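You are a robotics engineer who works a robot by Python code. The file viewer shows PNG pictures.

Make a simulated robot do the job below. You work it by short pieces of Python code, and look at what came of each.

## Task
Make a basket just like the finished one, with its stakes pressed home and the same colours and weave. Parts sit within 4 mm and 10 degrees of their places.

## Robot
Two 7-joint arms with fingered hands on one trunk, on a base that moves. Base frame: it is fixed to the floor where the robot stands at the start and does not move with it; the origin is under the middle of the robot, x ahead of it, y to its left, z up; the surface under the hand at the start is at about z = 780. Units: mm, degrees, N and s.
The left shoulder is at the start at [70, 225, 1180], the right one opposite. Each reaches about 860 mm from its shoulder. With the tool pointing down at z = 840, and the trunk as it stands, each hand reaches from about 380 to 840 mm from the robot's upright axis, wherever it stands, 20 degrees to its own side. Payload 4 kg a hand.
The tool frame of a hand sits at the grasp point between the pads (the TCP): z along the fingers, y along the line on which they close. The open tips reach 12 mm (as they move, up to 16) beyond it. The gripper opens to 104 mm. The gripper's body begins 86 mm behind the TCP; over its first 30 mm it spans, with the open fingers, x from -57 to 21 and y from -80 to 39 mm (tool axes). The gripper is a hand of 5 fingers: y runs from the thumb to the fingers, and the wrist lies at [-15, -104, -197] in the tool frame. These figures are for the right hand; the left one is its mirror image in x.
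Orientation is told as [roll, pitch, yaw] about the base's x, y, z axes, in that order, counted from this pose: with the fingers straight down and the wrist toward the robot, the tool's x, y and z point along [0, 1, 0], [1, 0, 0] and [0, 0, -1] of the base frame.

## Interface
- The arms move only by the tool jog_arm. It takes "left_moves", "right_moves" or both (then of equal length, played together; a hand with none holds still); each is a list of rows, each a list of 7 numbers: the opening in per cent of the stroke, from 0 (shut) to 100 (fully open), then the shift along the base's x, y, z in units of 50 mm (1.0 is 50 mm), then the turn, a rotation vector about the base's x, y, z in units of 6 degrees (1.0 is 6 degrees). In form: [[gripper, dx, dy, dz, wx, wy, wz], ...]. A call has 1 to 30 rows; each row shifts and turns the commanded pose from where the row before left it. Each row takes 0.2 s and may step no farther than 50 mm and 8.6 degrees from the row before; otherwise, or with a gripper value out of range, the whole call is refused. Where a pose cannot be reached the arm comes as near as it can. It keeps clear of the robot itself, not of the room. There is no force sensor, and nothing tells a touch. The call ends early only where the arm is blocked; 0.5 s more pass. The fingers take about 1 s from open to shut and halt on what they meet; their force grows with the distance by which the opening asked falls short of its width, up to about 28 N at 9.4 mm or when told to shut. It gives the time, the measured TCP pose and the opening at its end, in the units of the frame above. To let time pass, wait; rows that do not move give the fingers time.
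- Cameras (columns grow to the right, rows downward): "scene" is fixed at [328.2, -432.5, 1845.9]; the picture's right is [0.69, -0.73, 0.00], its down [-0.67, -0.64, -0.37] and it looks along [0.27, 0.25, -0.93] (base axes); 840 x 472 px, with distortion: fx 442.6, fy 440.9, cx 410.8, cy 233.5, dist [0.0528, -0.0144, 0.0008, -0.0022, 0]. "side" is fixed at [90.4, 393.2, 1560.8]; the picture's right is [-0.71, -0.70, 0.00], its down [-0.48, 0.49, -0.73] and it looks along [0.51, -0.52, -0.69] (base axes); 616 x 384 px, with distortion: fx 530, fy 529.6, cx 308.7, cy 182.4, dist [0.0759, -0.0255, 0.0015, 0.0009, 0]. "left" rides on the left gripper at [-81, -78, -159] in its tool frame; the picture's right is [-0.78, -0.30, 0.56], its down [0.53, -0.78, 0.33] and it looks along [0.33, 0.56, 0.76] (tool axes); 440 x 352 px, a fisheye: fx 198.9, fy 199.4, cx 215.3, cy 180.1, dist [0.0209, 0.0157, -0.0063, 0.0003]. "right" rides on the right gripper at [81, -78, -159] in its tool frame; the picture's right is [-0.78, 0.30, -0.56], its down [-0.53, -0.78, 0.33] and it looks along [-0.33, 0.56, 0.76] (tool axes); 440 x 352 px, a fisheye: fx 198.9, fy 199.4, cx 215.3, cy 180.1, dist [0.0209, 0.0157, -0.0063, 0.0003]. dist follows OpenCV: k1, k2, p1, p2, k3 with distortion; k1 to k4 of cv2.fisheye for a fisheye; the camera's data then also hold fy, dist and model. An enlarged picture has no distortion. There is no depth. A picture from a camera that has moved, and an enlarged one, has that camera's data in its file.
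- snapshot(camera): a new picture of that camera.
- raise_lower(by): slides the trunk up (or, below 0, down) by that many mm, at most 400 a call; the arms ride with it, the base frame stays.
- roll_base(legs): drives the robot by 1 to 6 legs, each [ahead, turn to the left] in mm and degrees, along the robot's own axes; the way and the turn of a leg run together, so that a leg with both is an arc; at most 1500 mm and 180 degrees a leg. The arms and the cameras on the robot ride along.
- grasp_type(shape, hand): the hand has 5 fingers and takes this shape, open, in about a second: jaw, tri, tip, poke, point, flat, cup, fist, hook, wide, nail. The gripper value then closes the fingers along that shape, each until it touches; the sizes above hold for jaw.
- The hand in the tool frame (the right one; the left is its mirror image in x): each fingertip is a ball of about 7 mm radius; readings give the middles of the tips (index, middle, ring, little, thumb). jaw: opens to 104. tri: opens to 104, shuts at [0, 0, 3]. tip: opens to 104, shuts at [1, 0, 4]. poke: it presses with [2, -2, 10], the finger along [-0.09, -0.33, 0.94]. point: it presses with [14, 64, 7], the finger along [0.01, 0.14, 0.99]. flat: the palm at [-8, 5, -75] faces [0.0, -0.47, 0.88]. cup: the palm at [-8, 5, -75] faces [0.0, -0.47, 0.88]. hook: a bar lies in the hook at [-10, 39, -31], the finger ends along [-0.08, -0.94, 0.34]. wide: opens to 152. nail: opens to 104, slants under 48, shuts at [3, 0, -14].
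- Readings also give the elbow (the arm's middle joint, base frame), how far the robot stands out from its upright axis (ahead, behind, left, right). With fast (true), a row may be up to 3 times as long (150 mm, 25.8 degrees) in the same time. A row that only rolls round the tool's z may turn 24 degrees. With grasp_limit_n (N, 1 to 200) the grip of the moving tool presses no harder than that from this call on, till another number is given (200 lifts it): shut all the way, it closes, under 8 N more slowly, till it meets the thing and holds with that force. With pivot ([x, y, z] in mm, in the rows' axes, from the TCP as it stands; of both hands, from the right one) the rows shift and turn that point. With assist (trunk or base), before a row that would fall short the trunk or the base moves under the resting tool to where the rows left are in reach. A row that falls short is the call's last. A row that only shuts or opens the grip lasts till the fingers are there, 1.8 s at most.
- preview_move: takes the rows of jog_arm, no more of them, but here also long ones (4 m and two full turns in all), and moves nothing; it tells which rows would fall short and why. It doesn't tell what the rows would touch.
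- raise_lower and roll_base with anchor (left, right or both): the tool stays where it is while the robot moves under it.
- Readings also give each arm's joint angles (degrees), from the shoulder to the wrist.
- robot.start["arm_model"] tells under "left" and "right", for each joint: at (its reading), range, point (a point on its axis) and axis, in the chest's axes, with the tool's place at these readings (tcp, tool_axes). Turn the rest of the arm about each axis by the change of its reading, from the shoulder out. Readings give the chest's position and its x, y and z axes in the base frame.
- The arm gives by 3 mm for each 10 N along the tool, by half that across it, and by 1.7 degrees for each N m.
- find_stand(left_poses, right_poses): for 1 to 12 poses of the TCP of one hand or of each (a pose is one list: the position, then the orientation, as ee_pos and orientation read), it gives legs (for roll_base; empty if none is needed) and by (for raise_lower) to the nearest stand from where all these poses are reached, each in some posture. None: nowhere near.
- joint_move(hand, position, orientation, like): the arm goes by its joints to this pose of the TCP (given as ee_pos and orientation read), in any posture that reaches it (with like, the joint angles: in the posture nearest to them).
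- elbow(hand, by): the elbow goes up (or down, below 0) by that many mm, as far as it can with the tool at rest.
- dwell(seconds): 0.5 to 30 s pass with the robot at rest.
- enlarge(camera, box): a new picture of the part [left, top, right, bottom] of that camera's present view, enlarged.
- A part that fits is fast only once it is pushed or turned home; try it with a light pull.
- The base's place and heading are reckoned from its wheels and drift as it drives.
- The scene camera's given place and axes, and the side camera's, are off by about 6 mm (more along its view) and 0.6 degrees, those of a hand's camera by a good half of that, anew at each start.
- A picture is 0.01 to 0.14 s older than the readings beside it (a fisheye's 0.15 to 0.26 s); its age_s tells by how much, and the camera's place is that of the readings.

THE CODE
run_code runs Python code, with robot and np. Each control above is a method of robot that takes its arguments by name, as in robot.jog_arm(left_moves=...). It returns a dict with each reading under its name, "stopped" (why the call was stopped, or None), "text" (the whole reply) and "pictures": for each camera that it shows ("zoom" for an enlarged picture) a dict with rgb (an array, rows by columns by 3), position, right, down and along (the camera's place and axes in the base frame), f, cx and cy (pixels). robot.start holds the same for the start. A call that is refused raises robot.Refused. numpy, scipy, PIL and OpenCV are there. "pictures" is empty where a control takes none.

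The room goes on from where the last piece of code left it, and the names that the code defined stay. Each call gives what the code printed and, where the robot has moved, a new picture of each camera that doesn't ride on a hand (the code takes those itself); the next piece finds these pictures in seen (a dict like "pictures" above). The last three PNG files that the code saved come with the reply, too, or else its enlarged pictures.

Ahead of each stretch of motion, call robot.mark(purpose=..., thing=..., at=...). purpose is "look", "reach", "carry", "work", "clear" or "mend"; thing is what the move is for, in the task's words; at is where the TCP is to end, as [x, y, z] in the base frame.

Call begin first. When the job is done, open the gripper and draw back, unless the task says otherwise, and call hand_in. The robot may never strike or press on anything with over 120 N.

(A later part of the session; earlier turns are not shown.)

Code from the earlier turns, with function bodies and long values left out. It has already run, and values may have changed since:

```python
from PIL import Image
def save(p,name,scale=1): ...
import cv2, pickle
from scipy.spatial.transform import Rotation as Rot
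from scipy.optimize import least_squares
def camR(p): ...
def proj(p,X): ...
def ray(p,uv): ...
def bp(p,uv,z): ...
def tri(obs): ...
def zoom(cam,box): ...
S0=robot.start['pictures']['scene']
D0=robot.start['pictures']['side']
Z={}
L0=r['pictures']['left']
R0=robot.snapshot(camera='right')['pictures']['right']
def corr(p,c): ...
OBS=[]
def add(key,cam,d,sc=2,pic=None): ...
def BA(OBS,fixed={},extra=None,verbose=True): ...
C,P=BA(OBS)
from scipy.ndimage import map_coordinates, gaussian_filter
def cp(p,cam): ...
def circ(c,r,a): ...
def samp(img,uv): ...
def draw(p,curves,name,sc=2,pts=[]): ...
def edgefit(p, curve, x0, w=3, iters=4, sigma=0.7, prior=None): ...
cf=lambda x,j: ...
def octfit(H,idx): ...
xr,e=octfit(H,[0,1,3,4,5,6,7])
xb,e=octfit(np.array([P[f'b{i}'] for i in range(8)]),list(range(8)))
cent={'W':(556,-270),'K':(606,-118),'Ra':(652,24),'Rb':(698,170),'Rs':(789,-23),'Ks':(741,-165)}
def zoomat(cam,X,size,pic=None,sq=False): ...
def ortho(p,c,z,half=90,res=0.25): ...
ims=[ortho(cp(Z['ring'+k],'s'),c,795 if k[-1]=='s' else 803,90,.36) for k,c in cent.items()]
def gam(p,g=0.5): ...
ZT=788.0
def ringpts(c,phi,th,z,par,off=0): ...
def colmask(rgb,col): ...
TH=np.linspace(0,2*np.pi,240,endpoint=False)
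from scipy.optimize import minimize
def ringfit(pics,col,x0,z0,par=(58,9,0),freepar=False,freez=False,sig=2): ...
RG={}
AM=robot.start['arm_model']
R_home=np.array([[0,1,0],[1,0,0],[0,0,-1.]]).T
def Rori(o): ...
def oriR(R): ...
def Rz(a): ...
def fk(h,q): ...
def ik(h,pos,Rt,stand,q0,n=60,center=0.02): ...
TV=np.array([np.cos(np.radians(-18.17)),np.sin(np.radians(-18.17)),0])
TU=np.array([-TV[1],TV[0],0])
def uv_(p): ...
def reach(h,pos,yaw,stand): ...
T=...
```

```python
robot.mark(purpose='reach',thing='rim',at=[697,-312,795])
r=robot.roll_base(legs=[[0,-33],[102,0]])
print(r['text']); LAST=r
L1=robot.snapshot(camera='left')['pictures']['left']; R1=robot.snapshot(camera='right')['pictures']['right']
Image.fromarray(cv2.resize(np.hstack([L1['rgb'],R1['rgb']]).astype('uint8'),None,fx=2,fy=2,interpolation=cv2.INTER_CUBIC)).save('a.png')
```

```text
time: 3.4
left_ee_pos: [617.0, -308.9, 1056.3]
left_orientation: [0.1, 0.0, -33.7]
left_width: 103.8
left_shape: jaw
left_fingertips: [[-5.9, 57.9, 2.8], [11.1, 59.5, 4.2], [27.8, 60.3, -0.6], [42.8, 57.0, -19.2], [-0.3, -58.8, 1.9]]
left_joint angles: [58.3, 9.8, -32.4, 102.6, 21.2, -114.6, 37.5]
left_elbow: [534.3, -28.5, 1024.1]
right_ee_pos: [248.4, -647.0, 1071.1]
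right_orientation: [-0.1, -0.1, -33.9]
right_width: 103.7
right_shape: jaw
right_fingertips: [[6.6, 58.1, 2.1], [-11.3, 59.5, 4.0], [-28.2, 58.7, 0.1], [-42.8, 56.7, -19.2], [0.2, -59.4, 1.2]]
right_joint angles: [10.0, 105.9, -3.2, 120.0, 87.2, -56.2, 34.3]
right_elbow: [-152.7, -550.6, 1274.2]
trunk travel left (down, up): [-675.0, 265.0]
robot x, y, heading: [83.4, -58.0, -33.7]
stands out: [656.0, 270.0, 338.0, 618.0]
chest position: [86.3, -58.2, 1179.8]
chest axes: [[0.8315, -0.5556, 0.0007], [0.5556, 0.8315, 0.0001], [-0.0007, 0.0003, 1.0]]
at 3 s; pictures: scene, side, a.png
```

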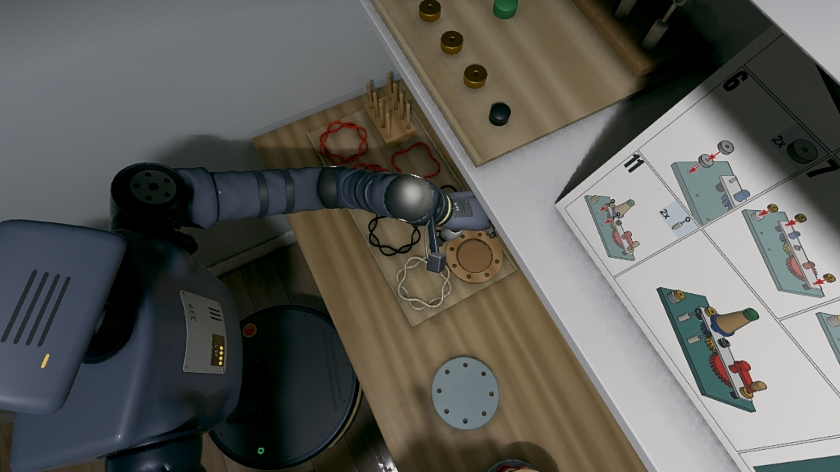

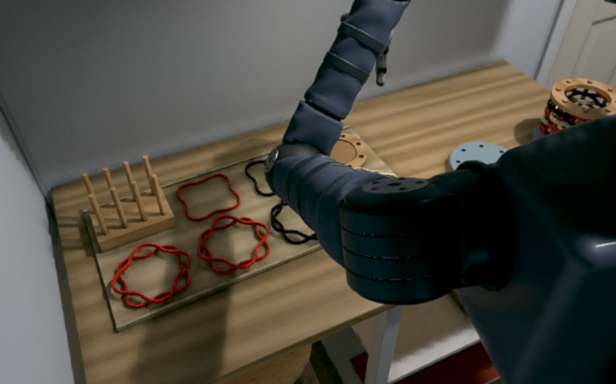

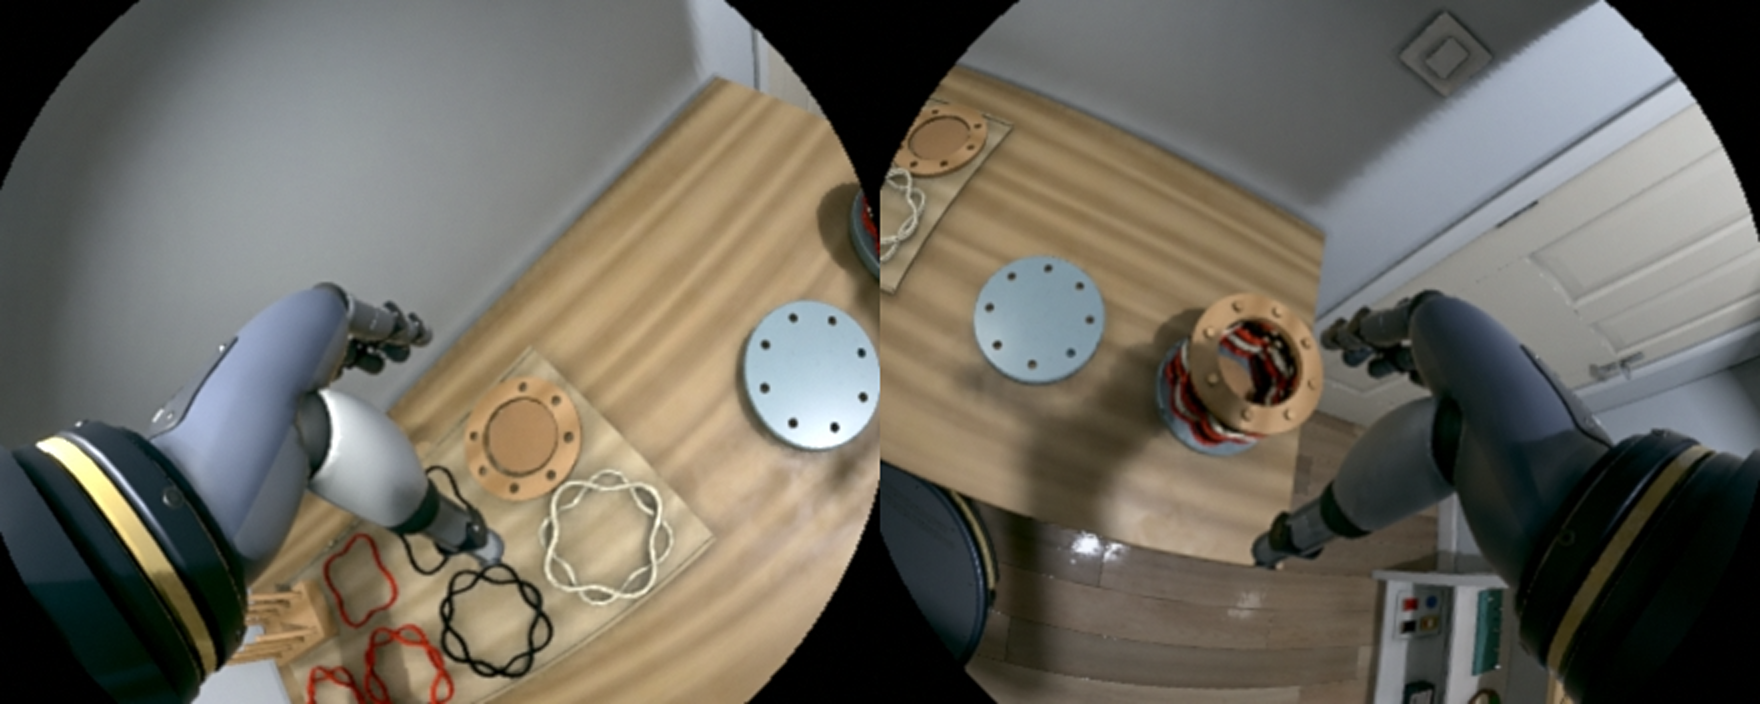

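```python
Z['mod_r1']=zoom('right',[130,138,226,234]); save(Z['mod_r1'],'a.png',2)
Z['base_r1']=zoom('right',[40,120,120,200]); 
Z['rim_r1']=zoom('right',[0,40,74,114]); 
Z['base_l1']=zoom('left',[360,147,440,227]); Z['rim_l1']=zoom('left',[224,182,298,256]);Z['st_l1']=zoom('left',[100,270,174,344])
Image.fromarray(cv2.resize(np.vstack([np.hstack([Z['base_r1']['rgb'],Z['rim_r1']['rgb']]),np.hstack([Z['base_l1']['rgb'],Z['rim_l1']['rgb']])]).astype('uint8'),None,fx=1.5,fy=1.5,interpolation=cv2.INTER_CUBIC)).save('b.png')
Z['base_s1']=zoomat('scene',[436,-500,800],140); save(Z['base_s1'],'c.png')
```

```text
at 3 s; pictures: a.png, b.png, c.png
```

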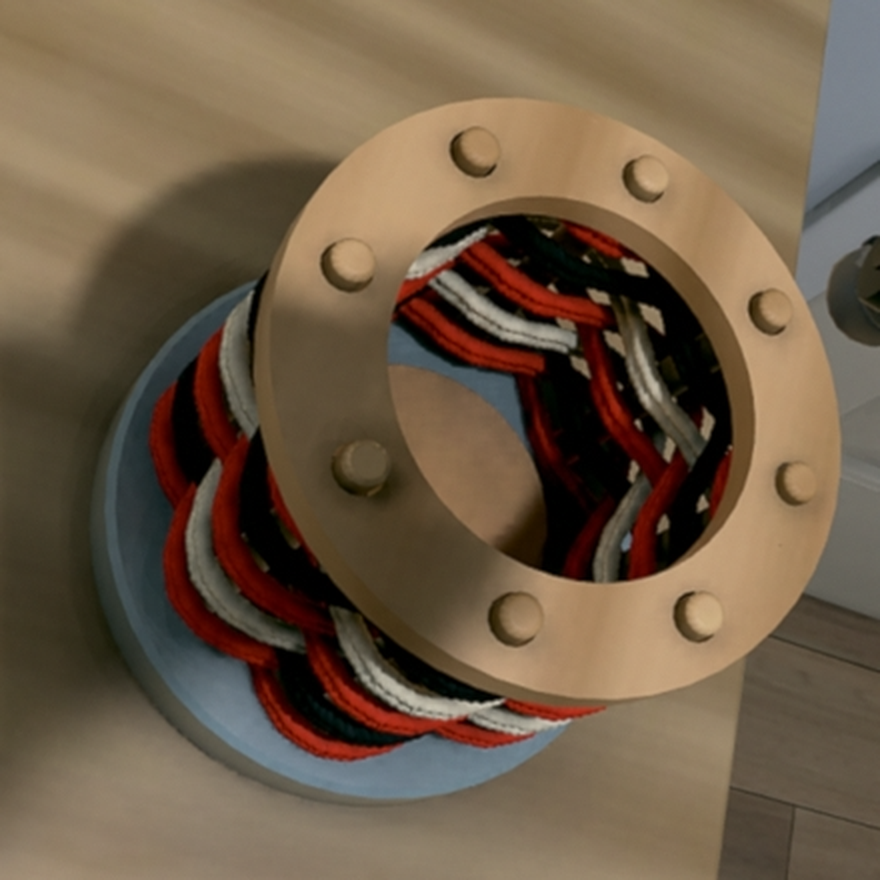

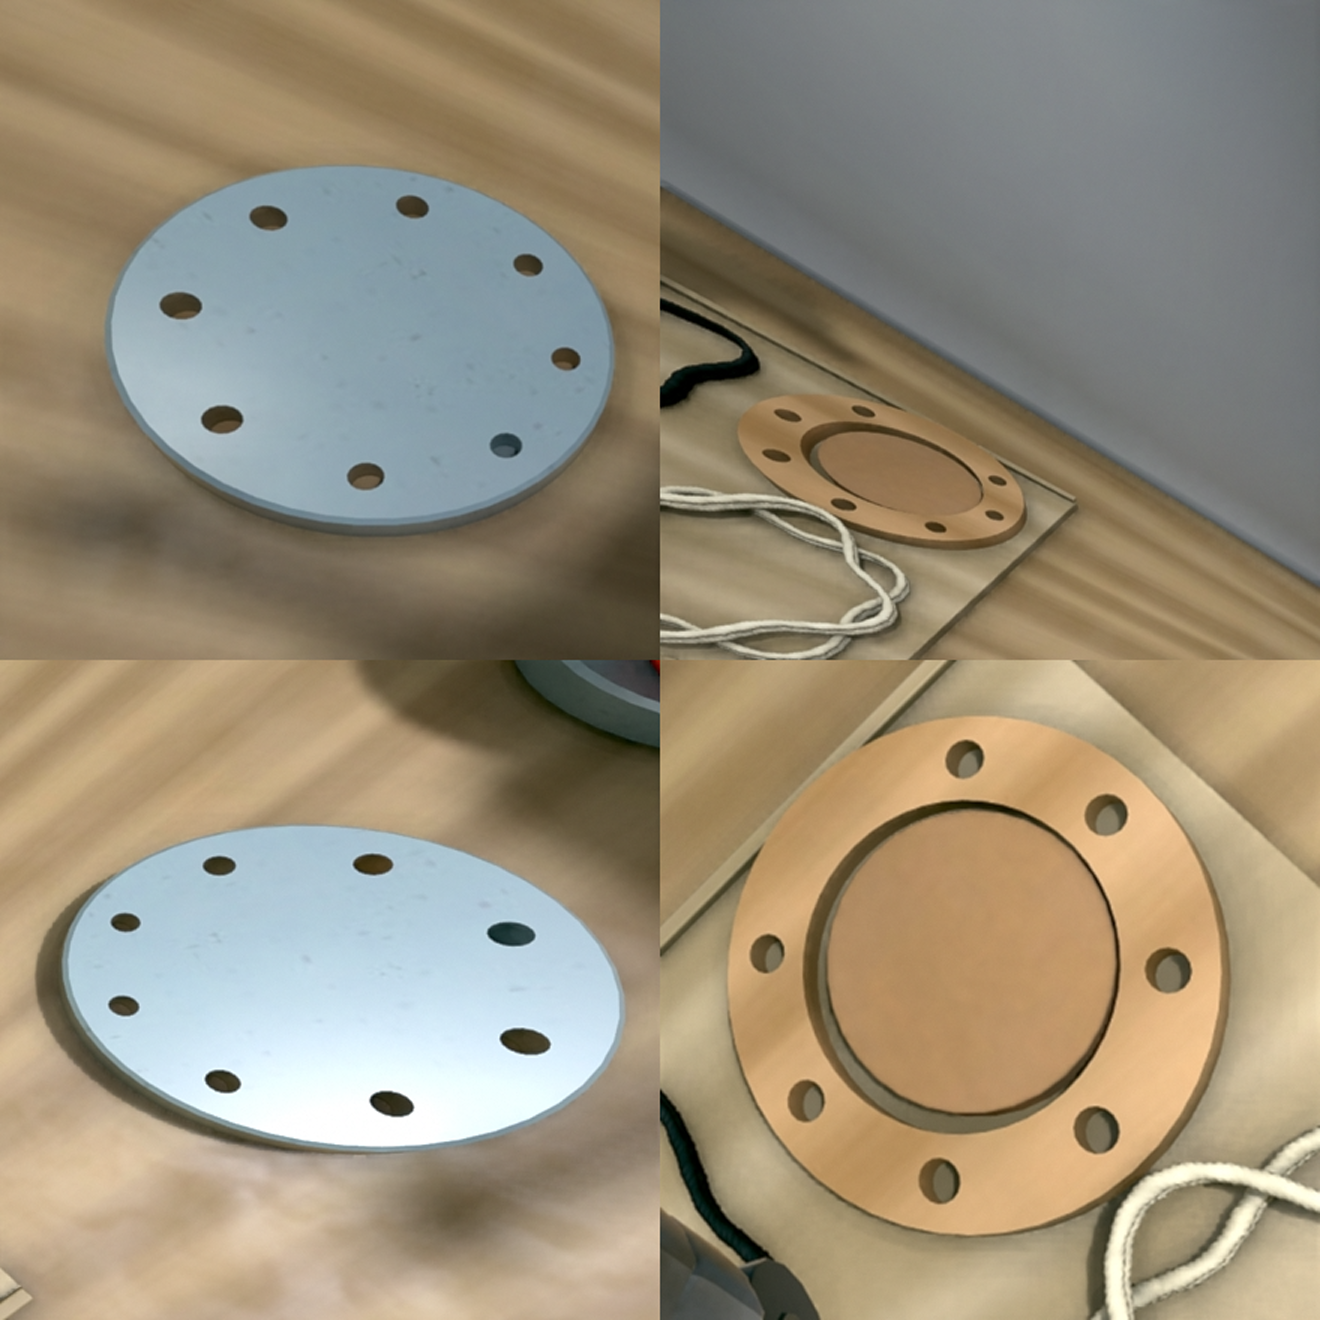

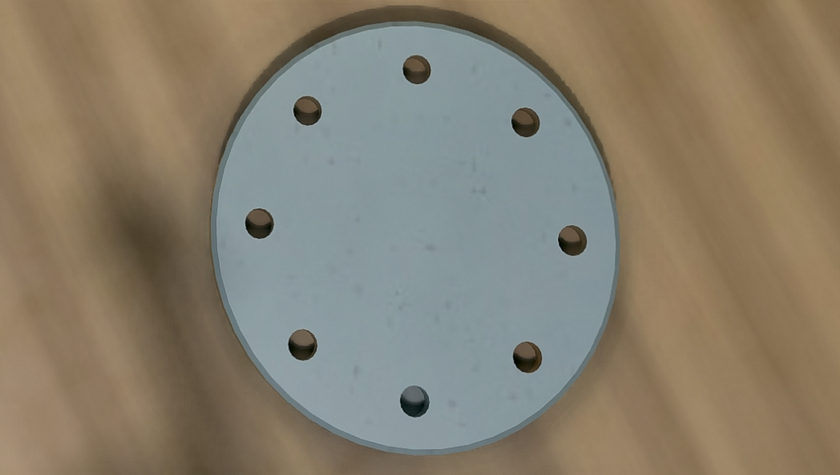

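```python
add('base_r1','r',dict(b0=(268,217),b1=(412,206),b2=(528,265),b3=(565,358),b4=(505,445),b5=(365,476),b6=(222,419),b7=(180,305)),1.5)
add('rim_r1','r',{k:(v[0]-660,v[1]) for k,v in dict(h0=(788,415),h1=(863,410),h3=(997,481),h4=(994,515),h5=(934,526),h6=(843,504),h7=(776,455)).items()},1.5)
add('base_l1','l',{k:(v[0],v[1]-660) for k,v in dict(b0=(123,1005),b1=(125,922),b2=(219,865),b3=(372,864),b4=(511,933),b5=(525,1041),b6=(391,1103),b7=(222,1081)).items()},1.5)
add('rim_l1','l',{k:(v[0]-660,v[1]-660) for k,v in dict(h0=(806,1100),h1=(766,953),h3=(964,758),h4=(1106,814),h5=(1168,970),h6=(1096,1130),h7=(939,1180)).items()},1.5)
add('mod_r1','r',dict(m0=(650,177),m1=(479,149),m2=(351,262),m3=(365,465),m4=(520,619),m5=(703,616),m6=(801,483),m7=(774,310)))
def pnp(obs,P):
    def res(c): return np.concatenate([(proj(corr(o[0],c),P[o[2]])[0]-o[3]) for o in obs if o[2] in P])
    s=least_squares(res,np.zeros(6)); return s.x,np.sqrt((s.fun**2).mean())
for cam,keys in (('r',['base_r1','rim_r1','mod_r1']),('l',['base_l1','rim_l1'])):
    obs=[o for o in OBS if any(o[0] is Z[k] for k in keys)]
    c,e=pnp(obs,P); q=corr(obs[0][0],c); q0=cp(obs[0][0],cam)
    print(cam,c,e,'pos diff',q['position']-q0['position'],'rot diff',np.degrees(Rot.from_matrix(camR(q).T@camR(q0)).as_rotvec()))
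robot.mark(purpose='reach',thing='rim',at=[697,-312,790])
r=robot.grasp_type(shape='wide',hand='left'); print(r['text']); LAST=r
L2=robot.snapshot(camera='left')['pictures']['left']
Z['f1']=zoom('left',[130,110,250,230]); Z['f2']=zoom('left',[170,220,290,340])
Image.fromarray(cv2.resize(np.hstack([gam(Z['f1'],.7),gam(Z['f2'],.7)]),None,fx=2,fy=2,interpolation=cv2.INTER_CUBIC)).save('a.png'); save(L2,'b.png',2)
```

```text
r [-3.76 -5.98  0.92 -0.23  0.22  0.8 ] 0.4058856204441372 pos diff [6.55 1.16 0.35] rot diff [-0.03  0.12  0.76]
l [-4.36  0.77  4.37  0.52  0.15  0.34] 0.2338875090112362 pos diff [ 6.94  1.81 -1.13] rot diff [0.18 0.17 0.49]
time: 4.3
left_ee_pos: [617.7, -308.9, 1055.4]
left_orientation: [0.1, 0.0, -33.7]
left_width: 150.0
left_shape: wide
left_fingertips: [[-6.9, 82.1, -13.9], [10.7, 82.0, -11.8], [27.8, 79.5, -13.4], [44.8, 74.0, -33.7], [0.6, -83.3, -14.1]]
left_joint angles: [58.3, 9.8, -32.4, 102.6, 21.2, -114.6, 37.5]
left_elbow: [534.3, -28.5, 1024.1]
right_ee_pos: [249.9, -646.2, 1070.5]
right_orientation: [-0.1, -0.1, -33.9]
right_width: 103.7
right_shape: jaw
right_fingertips: [[6.6, 58.1, 2.1], [-11.3, 59.5, 4.0], [-28.2, 58.7, 0.1], [-42.8, 56.7, -19.2], [0.2, -59.4, 1.2]]
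right_joint angles: [10.0, 105.9, -3.2, 120.0, 87.2, -56.2, 34.3]
right_elbow: [-152.7, -550.6, 1274.2]
trunk travel left (down, up): [-675.0, 265.0]
robot x, y, heading: [83.3, -58.0, -33.7]
stands out: [677.0, 270.0, 338.0, 618.0]
chest position: [87.1, -57.8, 1178.3]
chest axes: [[0.8314, -0.5556, -0.0002], [0.5556, 0.8314, 0.0002], [0.0001, -0.0002, 1.0]]
at 4 s; pictures: scene, side, a.png, b.png
```

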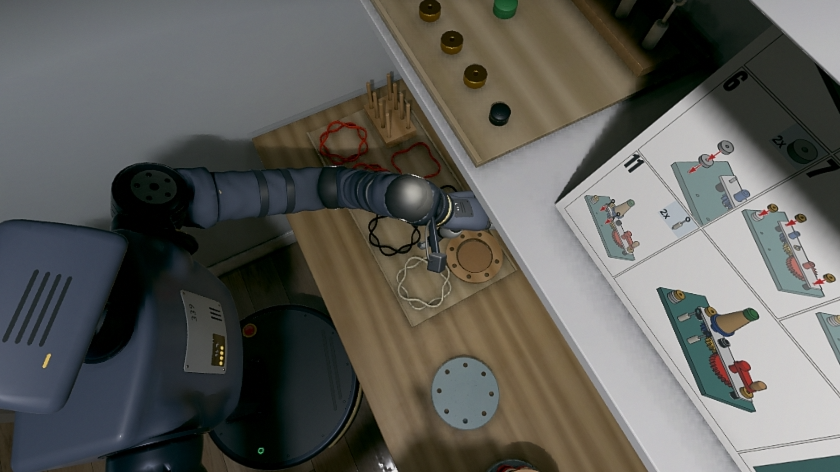

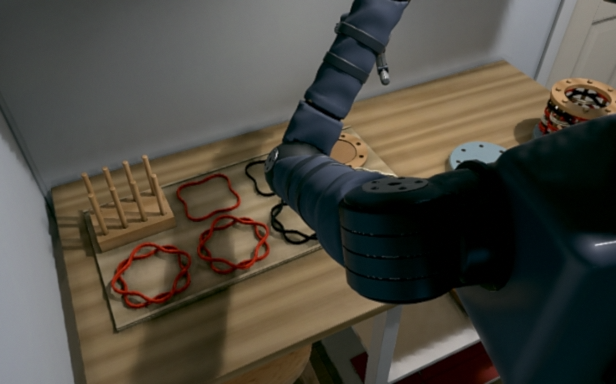

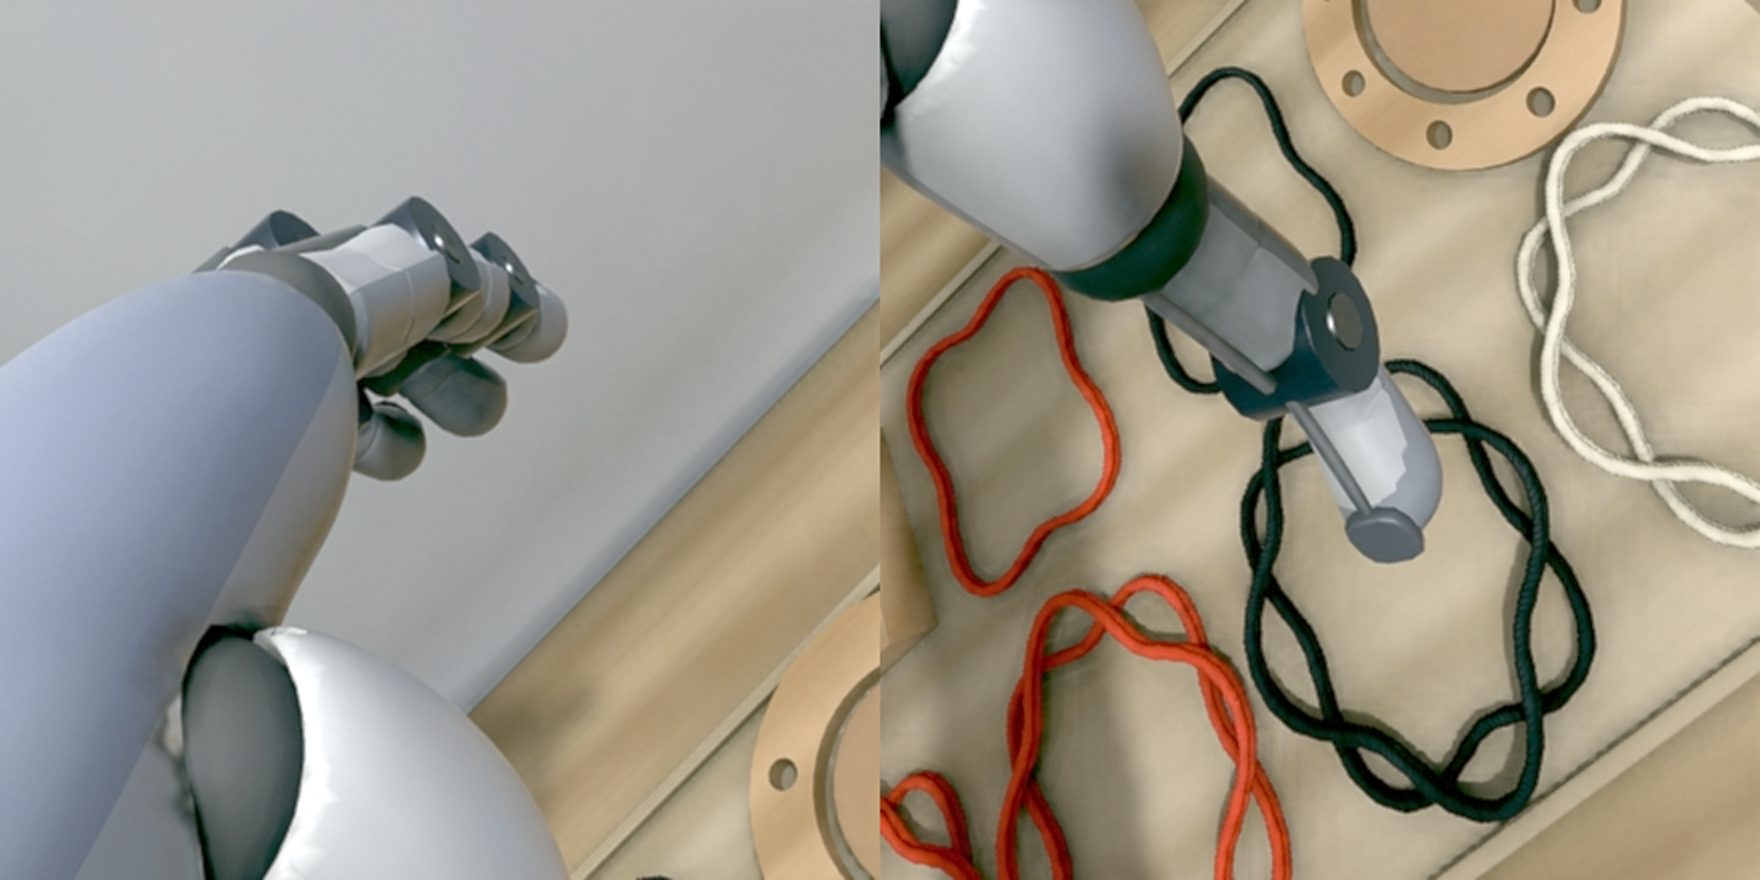

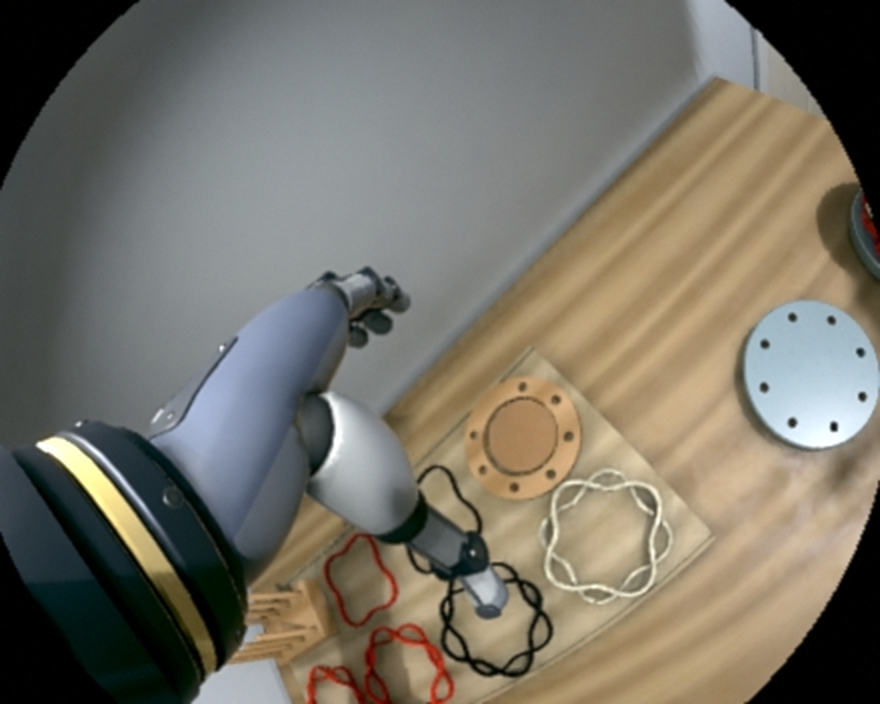

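```python
def pose(r,h): return np.array(r[h+'_ee_pos'],float),Rori(r[h+'_orientation'])
def tips(r,h):
    p,R=pose(r,h); return p+np.array(r[h+'_fingertips'])@R.T
def ball(p,c,rad=7,n=40):
    d=c-p['position']; D=np.linalg.norm(d); d=d/D; a=np.cross(d,[0.1,0.2,1]); a/=np.linalg.norm(a); b=np.cross(d,a); t=np.linspace(0,2*np.pi,n,endpoint=False)
    return c-d*rad**2/D+rad*np.sqrt(1-rad**2/D**2)*(np.outer(np.cos(t),a)+np.outer(np.sin(t),b))
def drawim(p,curves,sc=2,g=1):
    im=cv2.resize(gam(p,g),None,fx=sc,fy=sc,interpolation=cv2.INTER_CUBIC)
    cols=[(0,255,0),(255,0,255),(0,255,255),(255,255,0),(80,120,255)]
    for i,X in enumerate(curves):
        for u in (proj(p,X)+.5)*sc-.5:
            if np.all(np.abs(u)<1e4): cv2.circle(im,(int(round(u[0])),int(round(u[1]))),1,cols[i%5],-1)
    return im
def hcat(ims):
    H=max(i.shape[0] for i in ims); return np.hstack([np.pad(i,((0,H-i.shape[0]),(0,0),(0,0))) for i in ims])
def show(name,*ims): Image.fromarray(hcat(ims)).save(name)
T_=tips(LAST,'left')
p,R=pose(LAST,'left'); print(R.T@(L2['position']-p), camR(L2)@R)
Z['f3']=zoom('left',[160,120,220,180]); Z['f4']=zoom('left',[210,265,270,325])
show('a.png',*[drawim(cp(Z[k],'l'),[ball(cp(Z[k],'l'),t) for t in T_],2,.6) for k in ('f3','f4')])
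DR=np.array([6.7,1.5,-0.5])
Z['f5']=zoomat('side',T_[4]+DR,100); Z['f6']=zoomat('scene',T_[4]+DR,140)
show('b.png',*[drawim(cp(Z[k],c),[ball(cp(Z[k],c),t+DR) for t in T_],1.5,.6) for k,c in (('f5','d'),('f6','s'))])
```

```text
[ -79.22  -77.39 -159.64] [[-0.78 -0.29  0.56]
 [ 0.53 -0.78  0.33]
 [ 0.33  0.56  0.76]]
at 4 s; pictures: a.png
```

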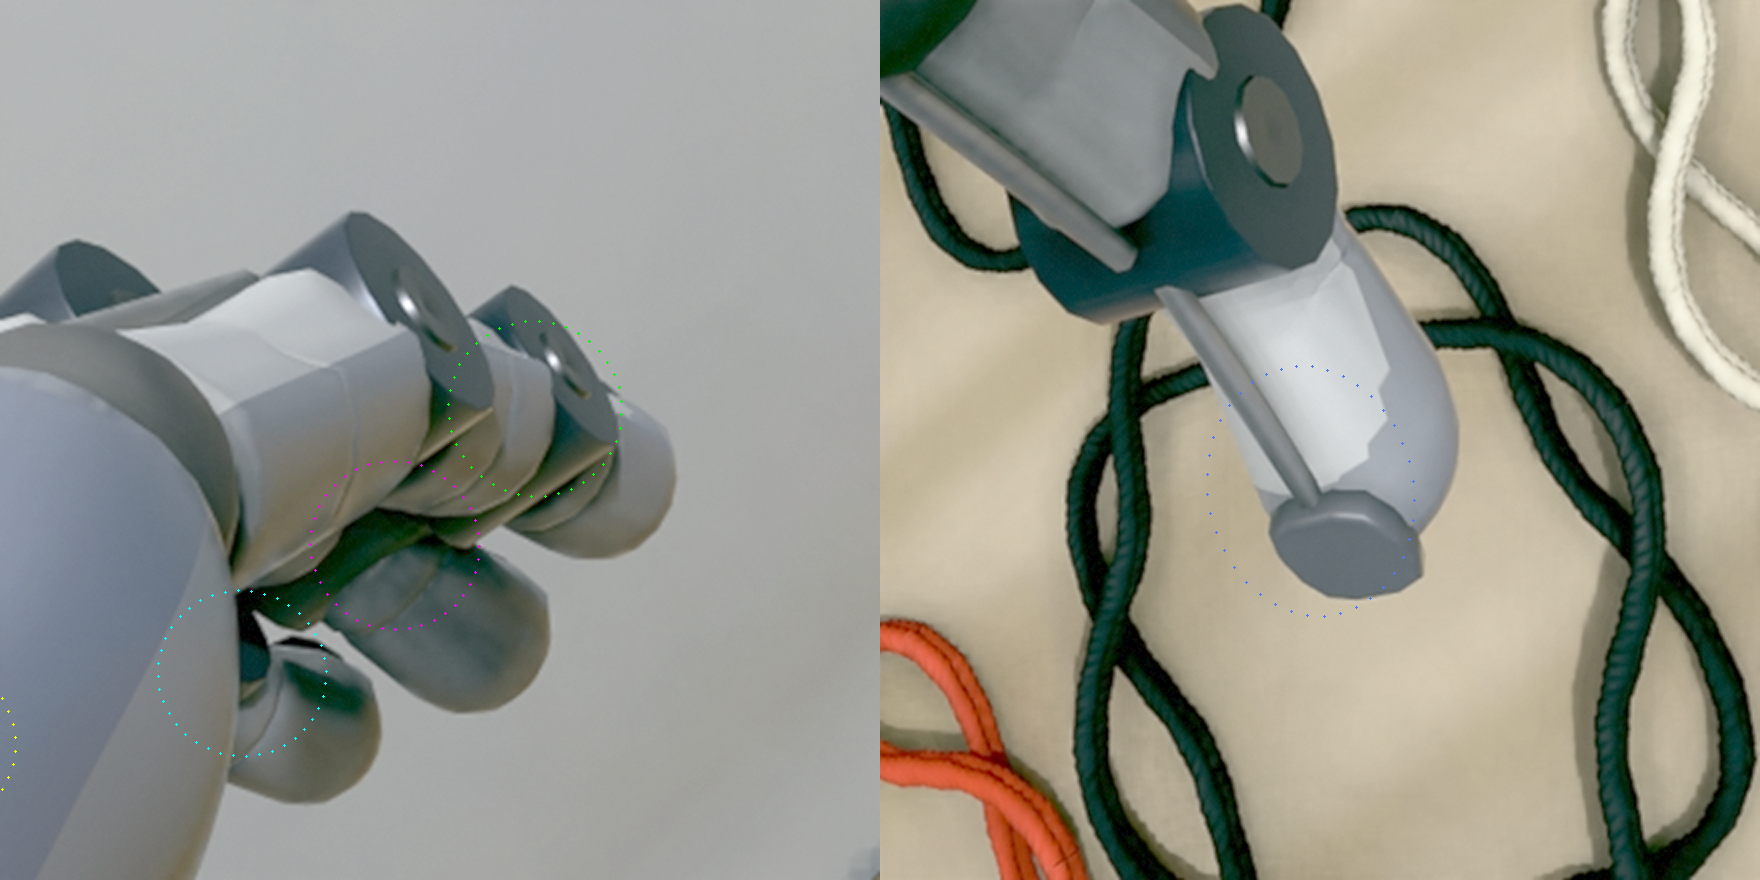

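View /workdir/runs/start0/b.png

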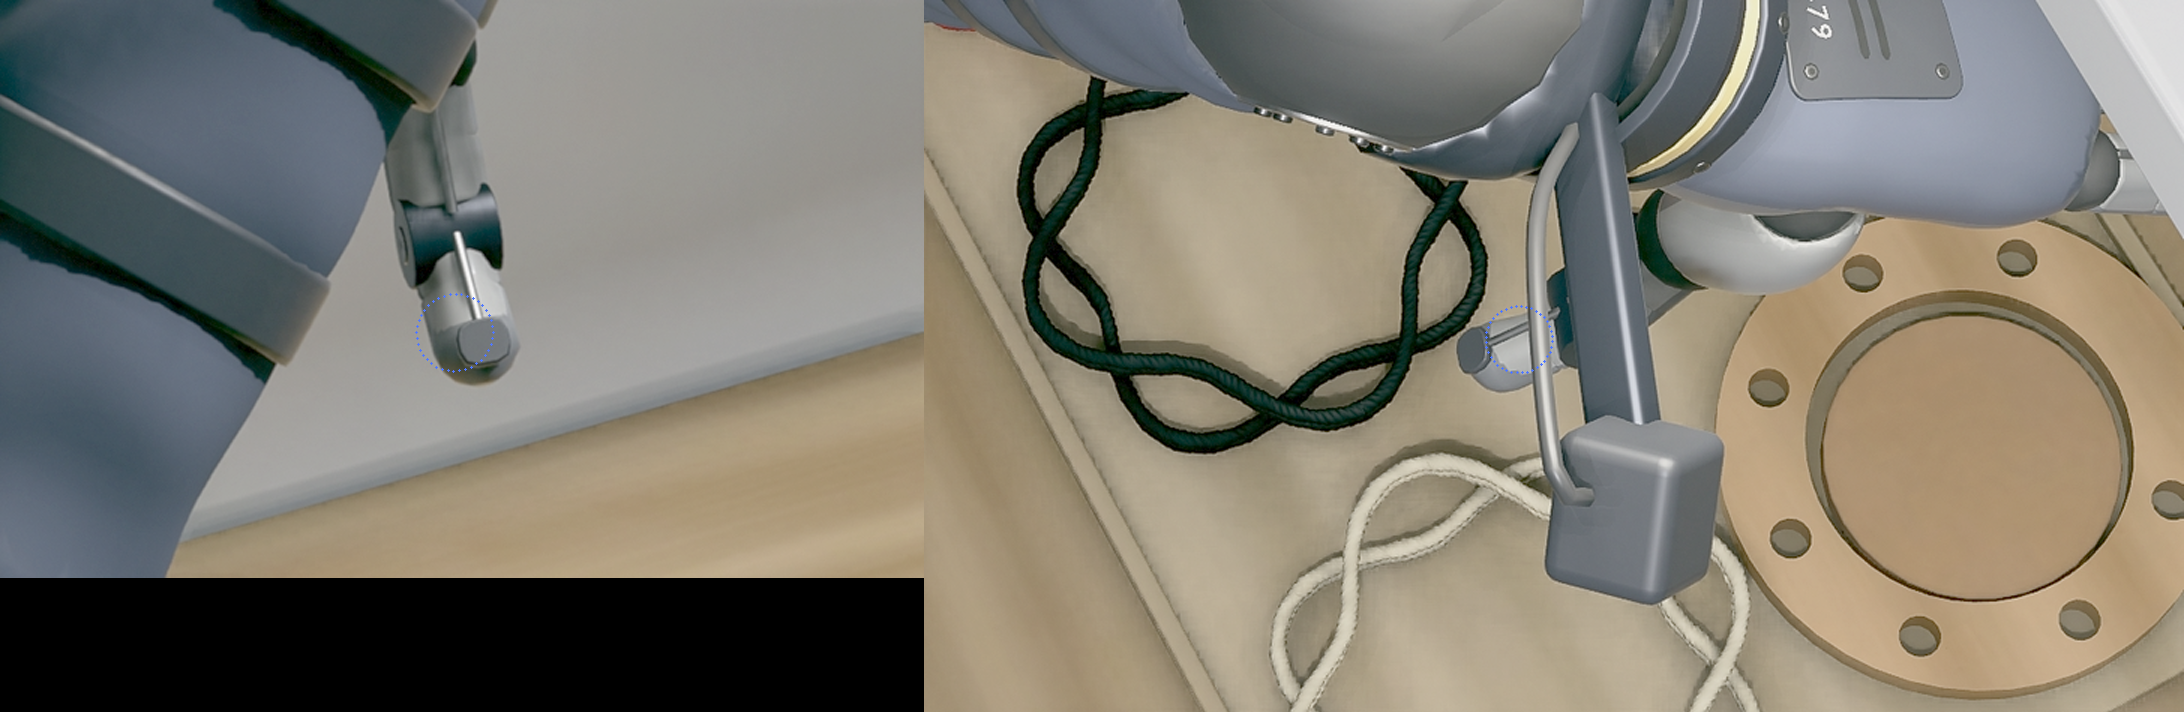

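```python
def sc_(uv,s): return (np.array(uv,float)+.5)/s-.5
def withpose(p,pos,R):
    q=dict(p); q['position']=np.array(pos,float); q['right'],q['down'],q['along']=R; return q
obs=[o for o in OBS if any(o[0] is Z[k] for k in ['base_l1','rim_l1'])]
c,e=pnp(obs,P); qL=corr(obs[0][0],c)
wl=lambda p: withpose(p,qL['position'],camR(qL))
X,e=tri([(cp(Z['f5'],'d'),sc_((474,340),1.5)),(cp(Z['f6'],'s'),sc_((582,352),1.5))]); print(X,e,'reported',T_[4],X-T_[4])
print('in left cam',proj(wl(Z['f4']),X)*2)
p,R=pose(LAST,'left'); Rw=Rz(.6)@R
ft=np.array(LAST['left_fingertips'])
ob=[(wl(Z['f3']),sc_((597,477),2),0),(wl(Z['f3']),sc_((467,628),2),1),(wl(Z['f3']),sc_((302,724),2),2),(wl(Z['f4']),sc_((462,445),2),4),(cp(Z['f5'],'d'),sc_((474,340),1.5),4),(cp(Z['f6'],'s'),sc_((582,352),1.5),4)]
def res(x): return np.concatenate([np.cross(x+Rw@ft[i]-q['position'],ray(q,uv)[0]) for q,uv,i in ob])
s=least_squares(res,p); print('TCP in W',s.x,s.x-p,np.linalg.norm(s.fun.reshape(-1,3),axis=1))
print('cam in tool',Rw.T@(qL['position']-s.x)); print((camR(qL)@Rw).round(4)); print((camR(L2)@R).round(4))
show('a.png',*[drawim(wl(Z[k]),[ball(wl(Z[k]),s.x+Rw@t) for t in ft],2,.6) for k in ('f3','f4')])
```

```text
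[ 551.2  -260.84 1069.26] [0.20193139009220662, 0.20193139009243807] reported [ 548.72 -262.2  1069.5 ] [ 2.48  1.36 -0.24]
in left cam [[459.42 502.27]]
TCP in W [ 621.37 -305.64 1048.64] [ 3.67  3.26 -6.76] [2.48 4.26 1.48 2.92 5.93 1.32]
cam in tool [ -78.73  -77.24 -165.74]
[[-0.78 -0.3   0.56]
 [ 0.53 -0.78  0.33]
 [ 0.33  0.55  0.76]]
[[-0.78 -0.29  0.56]
 [ 0.53 -0.78  0.33]
 [ 0.33  0.56  0.76]]
at 4 s; pictures: a.png
```

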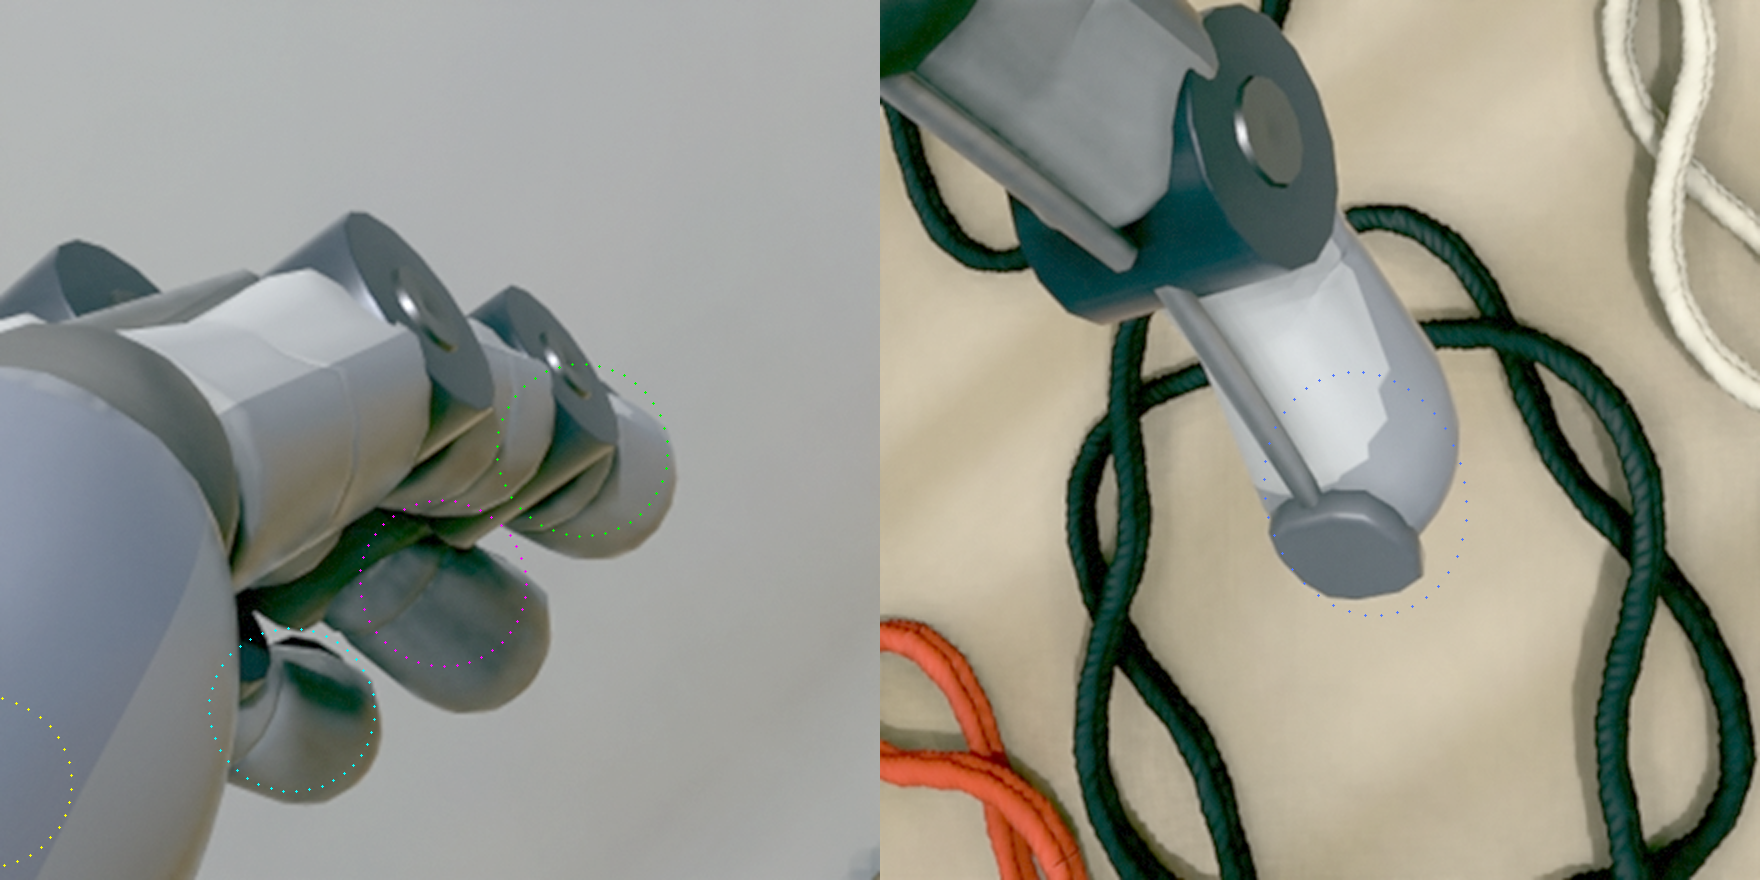

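```python
print(Z['f3']['age_s'])
r=robot.dwell(seconds=0.5); LAST=r; print(r['left_fingertips'],r['left_width'],r['left_ee_pos'],r['right_ee_pos'],r['time'])
o3,o4=Z['f3'],Z['f4']
Z['f3']=zoom('left',[160,120,220,180]); Z['f4']=zoom('left',[210,265,270,325])
print(np.abs(o3['rgb'].astype(float)-Z['f3']['rgb']).mean(),Z['f3']['position'],o3['position'])
ft=np.array(LAST['left_fingertips'])
tcp=qL['position']-Rw@np.array([-81,-78,-159.])
show('a.png',*[drawim(wl(Z[k]),[ball(wl(Z[k]),tcp+Rw@t) for t in ft],2,.6) for k in ('f3','f4')])
print(tcp,tcp+Rw@ft[4],X)
```

```text
0.195
[[-6.3, 83.7, -14.1], [11.2, 82.8, -12.9], [27.3, 83.5, -16.5], [44.9, 74.8, -34.7], [-0.2, -83.2, -15.0]] 150.8 [617.7, -308.9, 1055.5] [249.9, -646.2, 1070.5] 4.8
20.04765668044077 [ 509.2 -332.1 1214.9] [ 509.2 -332.1 1214.9]
[ 623.24 -304.16 1055.38] [ 553.42 -258.92 1070.38] [ 551.2  -260.84 1069.26]
at 5 s; pictures: scene, side, a.png
```

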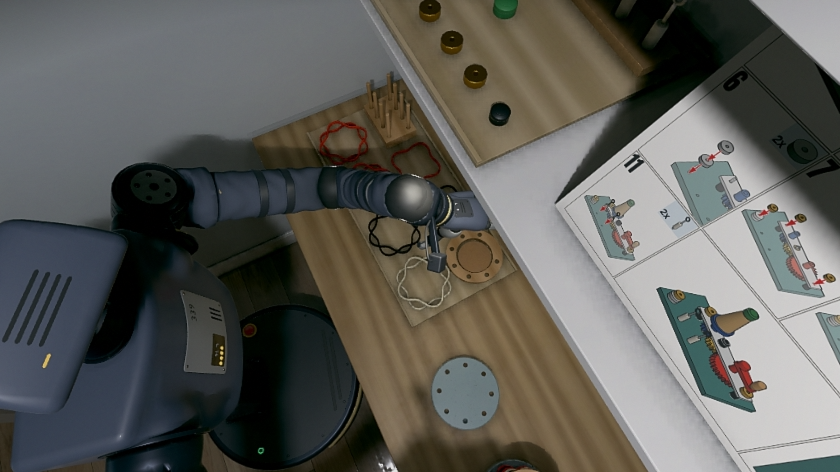

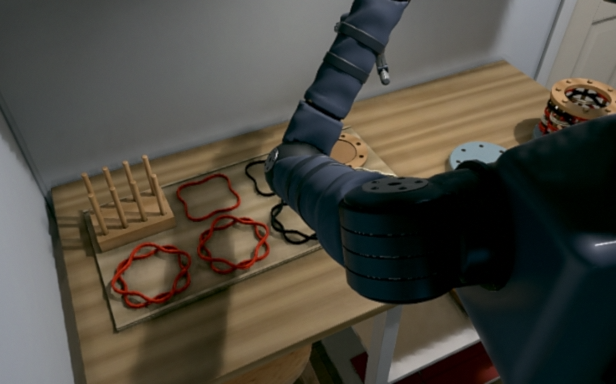

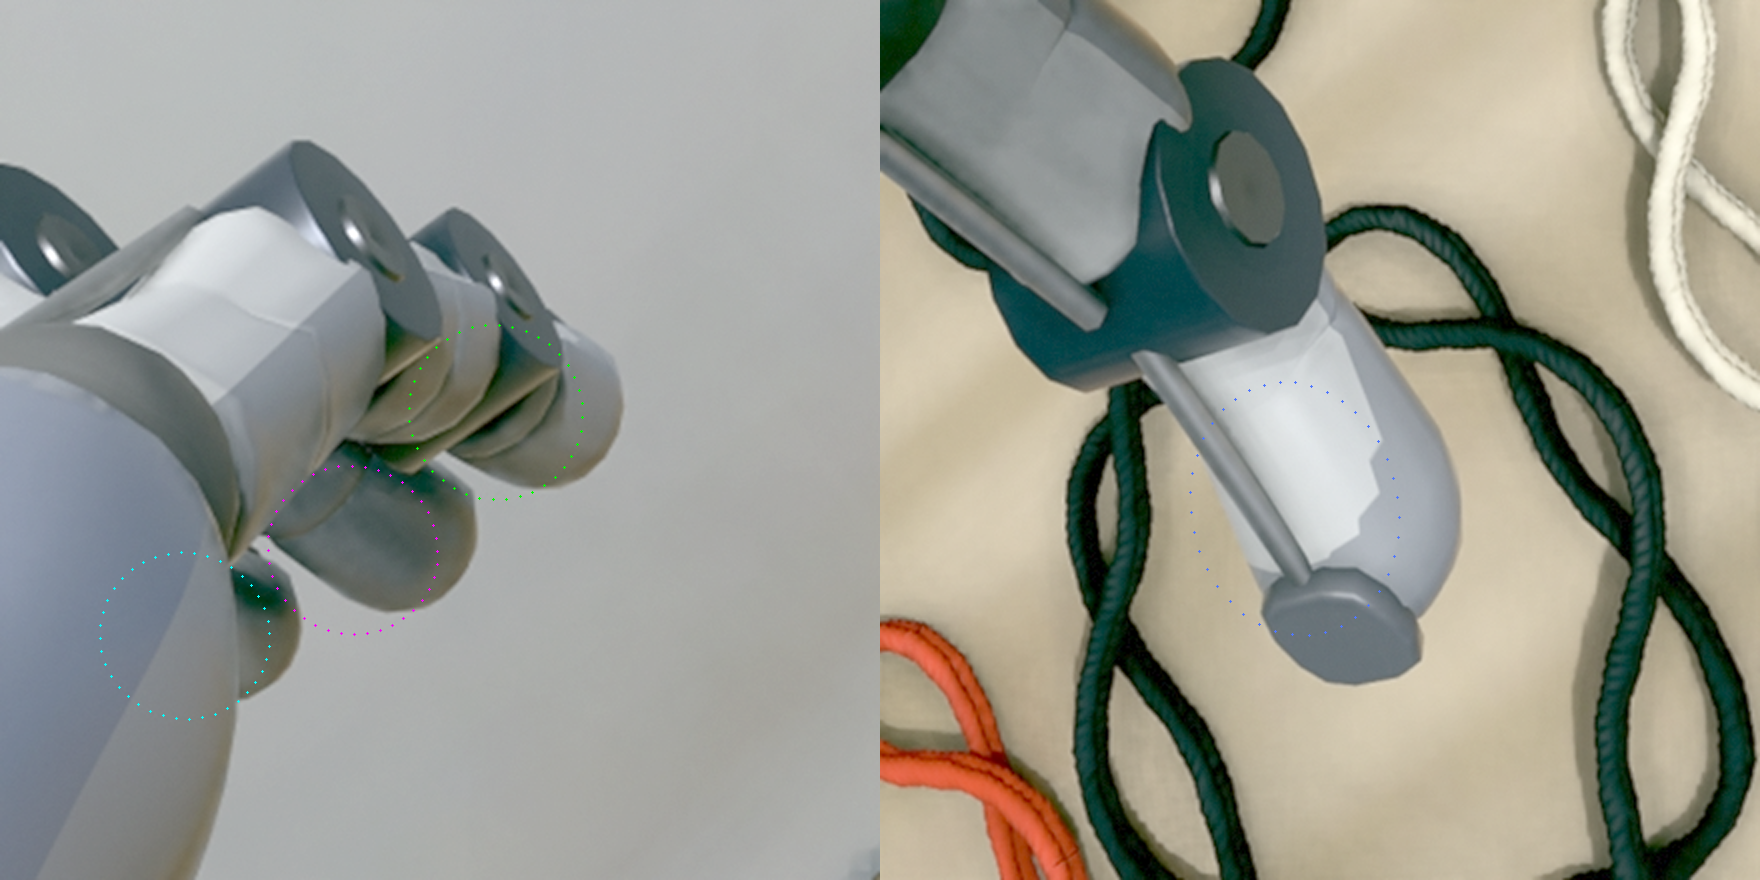

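```python
Z['f5']=zoomat('side',T_[4]+DR,100); Z['f6']=zoomat('scene',T_[4]+DR,140)
ob=[(wl(Z['f3']),sc_((541,404),2),0),(wl(Z['f3']),sc_((394,528),2),1),(wl(Z['f3']),sc_((220,620),2),2),(wl(Z['f4']),sc_((468,515),2),4),(cp(Z['f5'],'d'),sc_((474,340),1.5),4),(cp(Z['f6'],'s'),sc_((582,352),1.5),4)]
s=least_squares(res,p); print('TCP in W',s.x,s.x-p,np.linalg.norm(s.fun.reshape(-1,3),axis=1))
print('cam in tool',Rw.T@(qL['position']-s.x)); tcpL=s.x
show('a.png',*[drawim(wl(Z[k]),[ball(wl(Z[k]),s.x+Rw@t) for t in ft],1,.6) for k in ('f3','f4')],*[drawim(cp(Z[k],c),[ball(cp(Z[k],c),s.x+Rw@t) for t in ft],1,.6)[:,200:600] for k,c in (('f5','d'),('f6','s'))])
obs=[o for o in OBS if any(o[0] is Z[k] for k in ['base_r1','rim_r1','mod_r1'])]
c,e=pnp(obs,P); qR=corr(obs[0][0],c); wr=lambda p: withpose(p,qR['position'],camR(qR))
Z['g3']=zoom('right',[210,140,270,200]); Z['g4']=zoom('right',[165,245,225,305])
pr,Rr=pose(LAST,'right'); Rwr=Rz(.6)@Rr; tcpR=qR['position']-Rwr@np.array([81,-78,-159.]); ftr=np.array(LAST['right_fingertips'])
print(tcpR,tcpR-pr)
show('b.png',*[drawim(wr(Z[k]),[ball(wr(Z[k]),tcpR+Rwr@t) for t in ftr],2,.6) for k in ('g3','g4')])
```

```text
TCP in W [ 620.66 -306.48 1054.55] [ 2.96  2.42 -0.85] [0.53 0.94 0.44 0.68 0.51 0.6 ]
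cam in tool [ -77.65  -77.1  -159.83]
[ 256.39 -644.03 1068.88] [ 6.49  2.17 -1.62]
at 5 s; pictures: a.png, b.png
```

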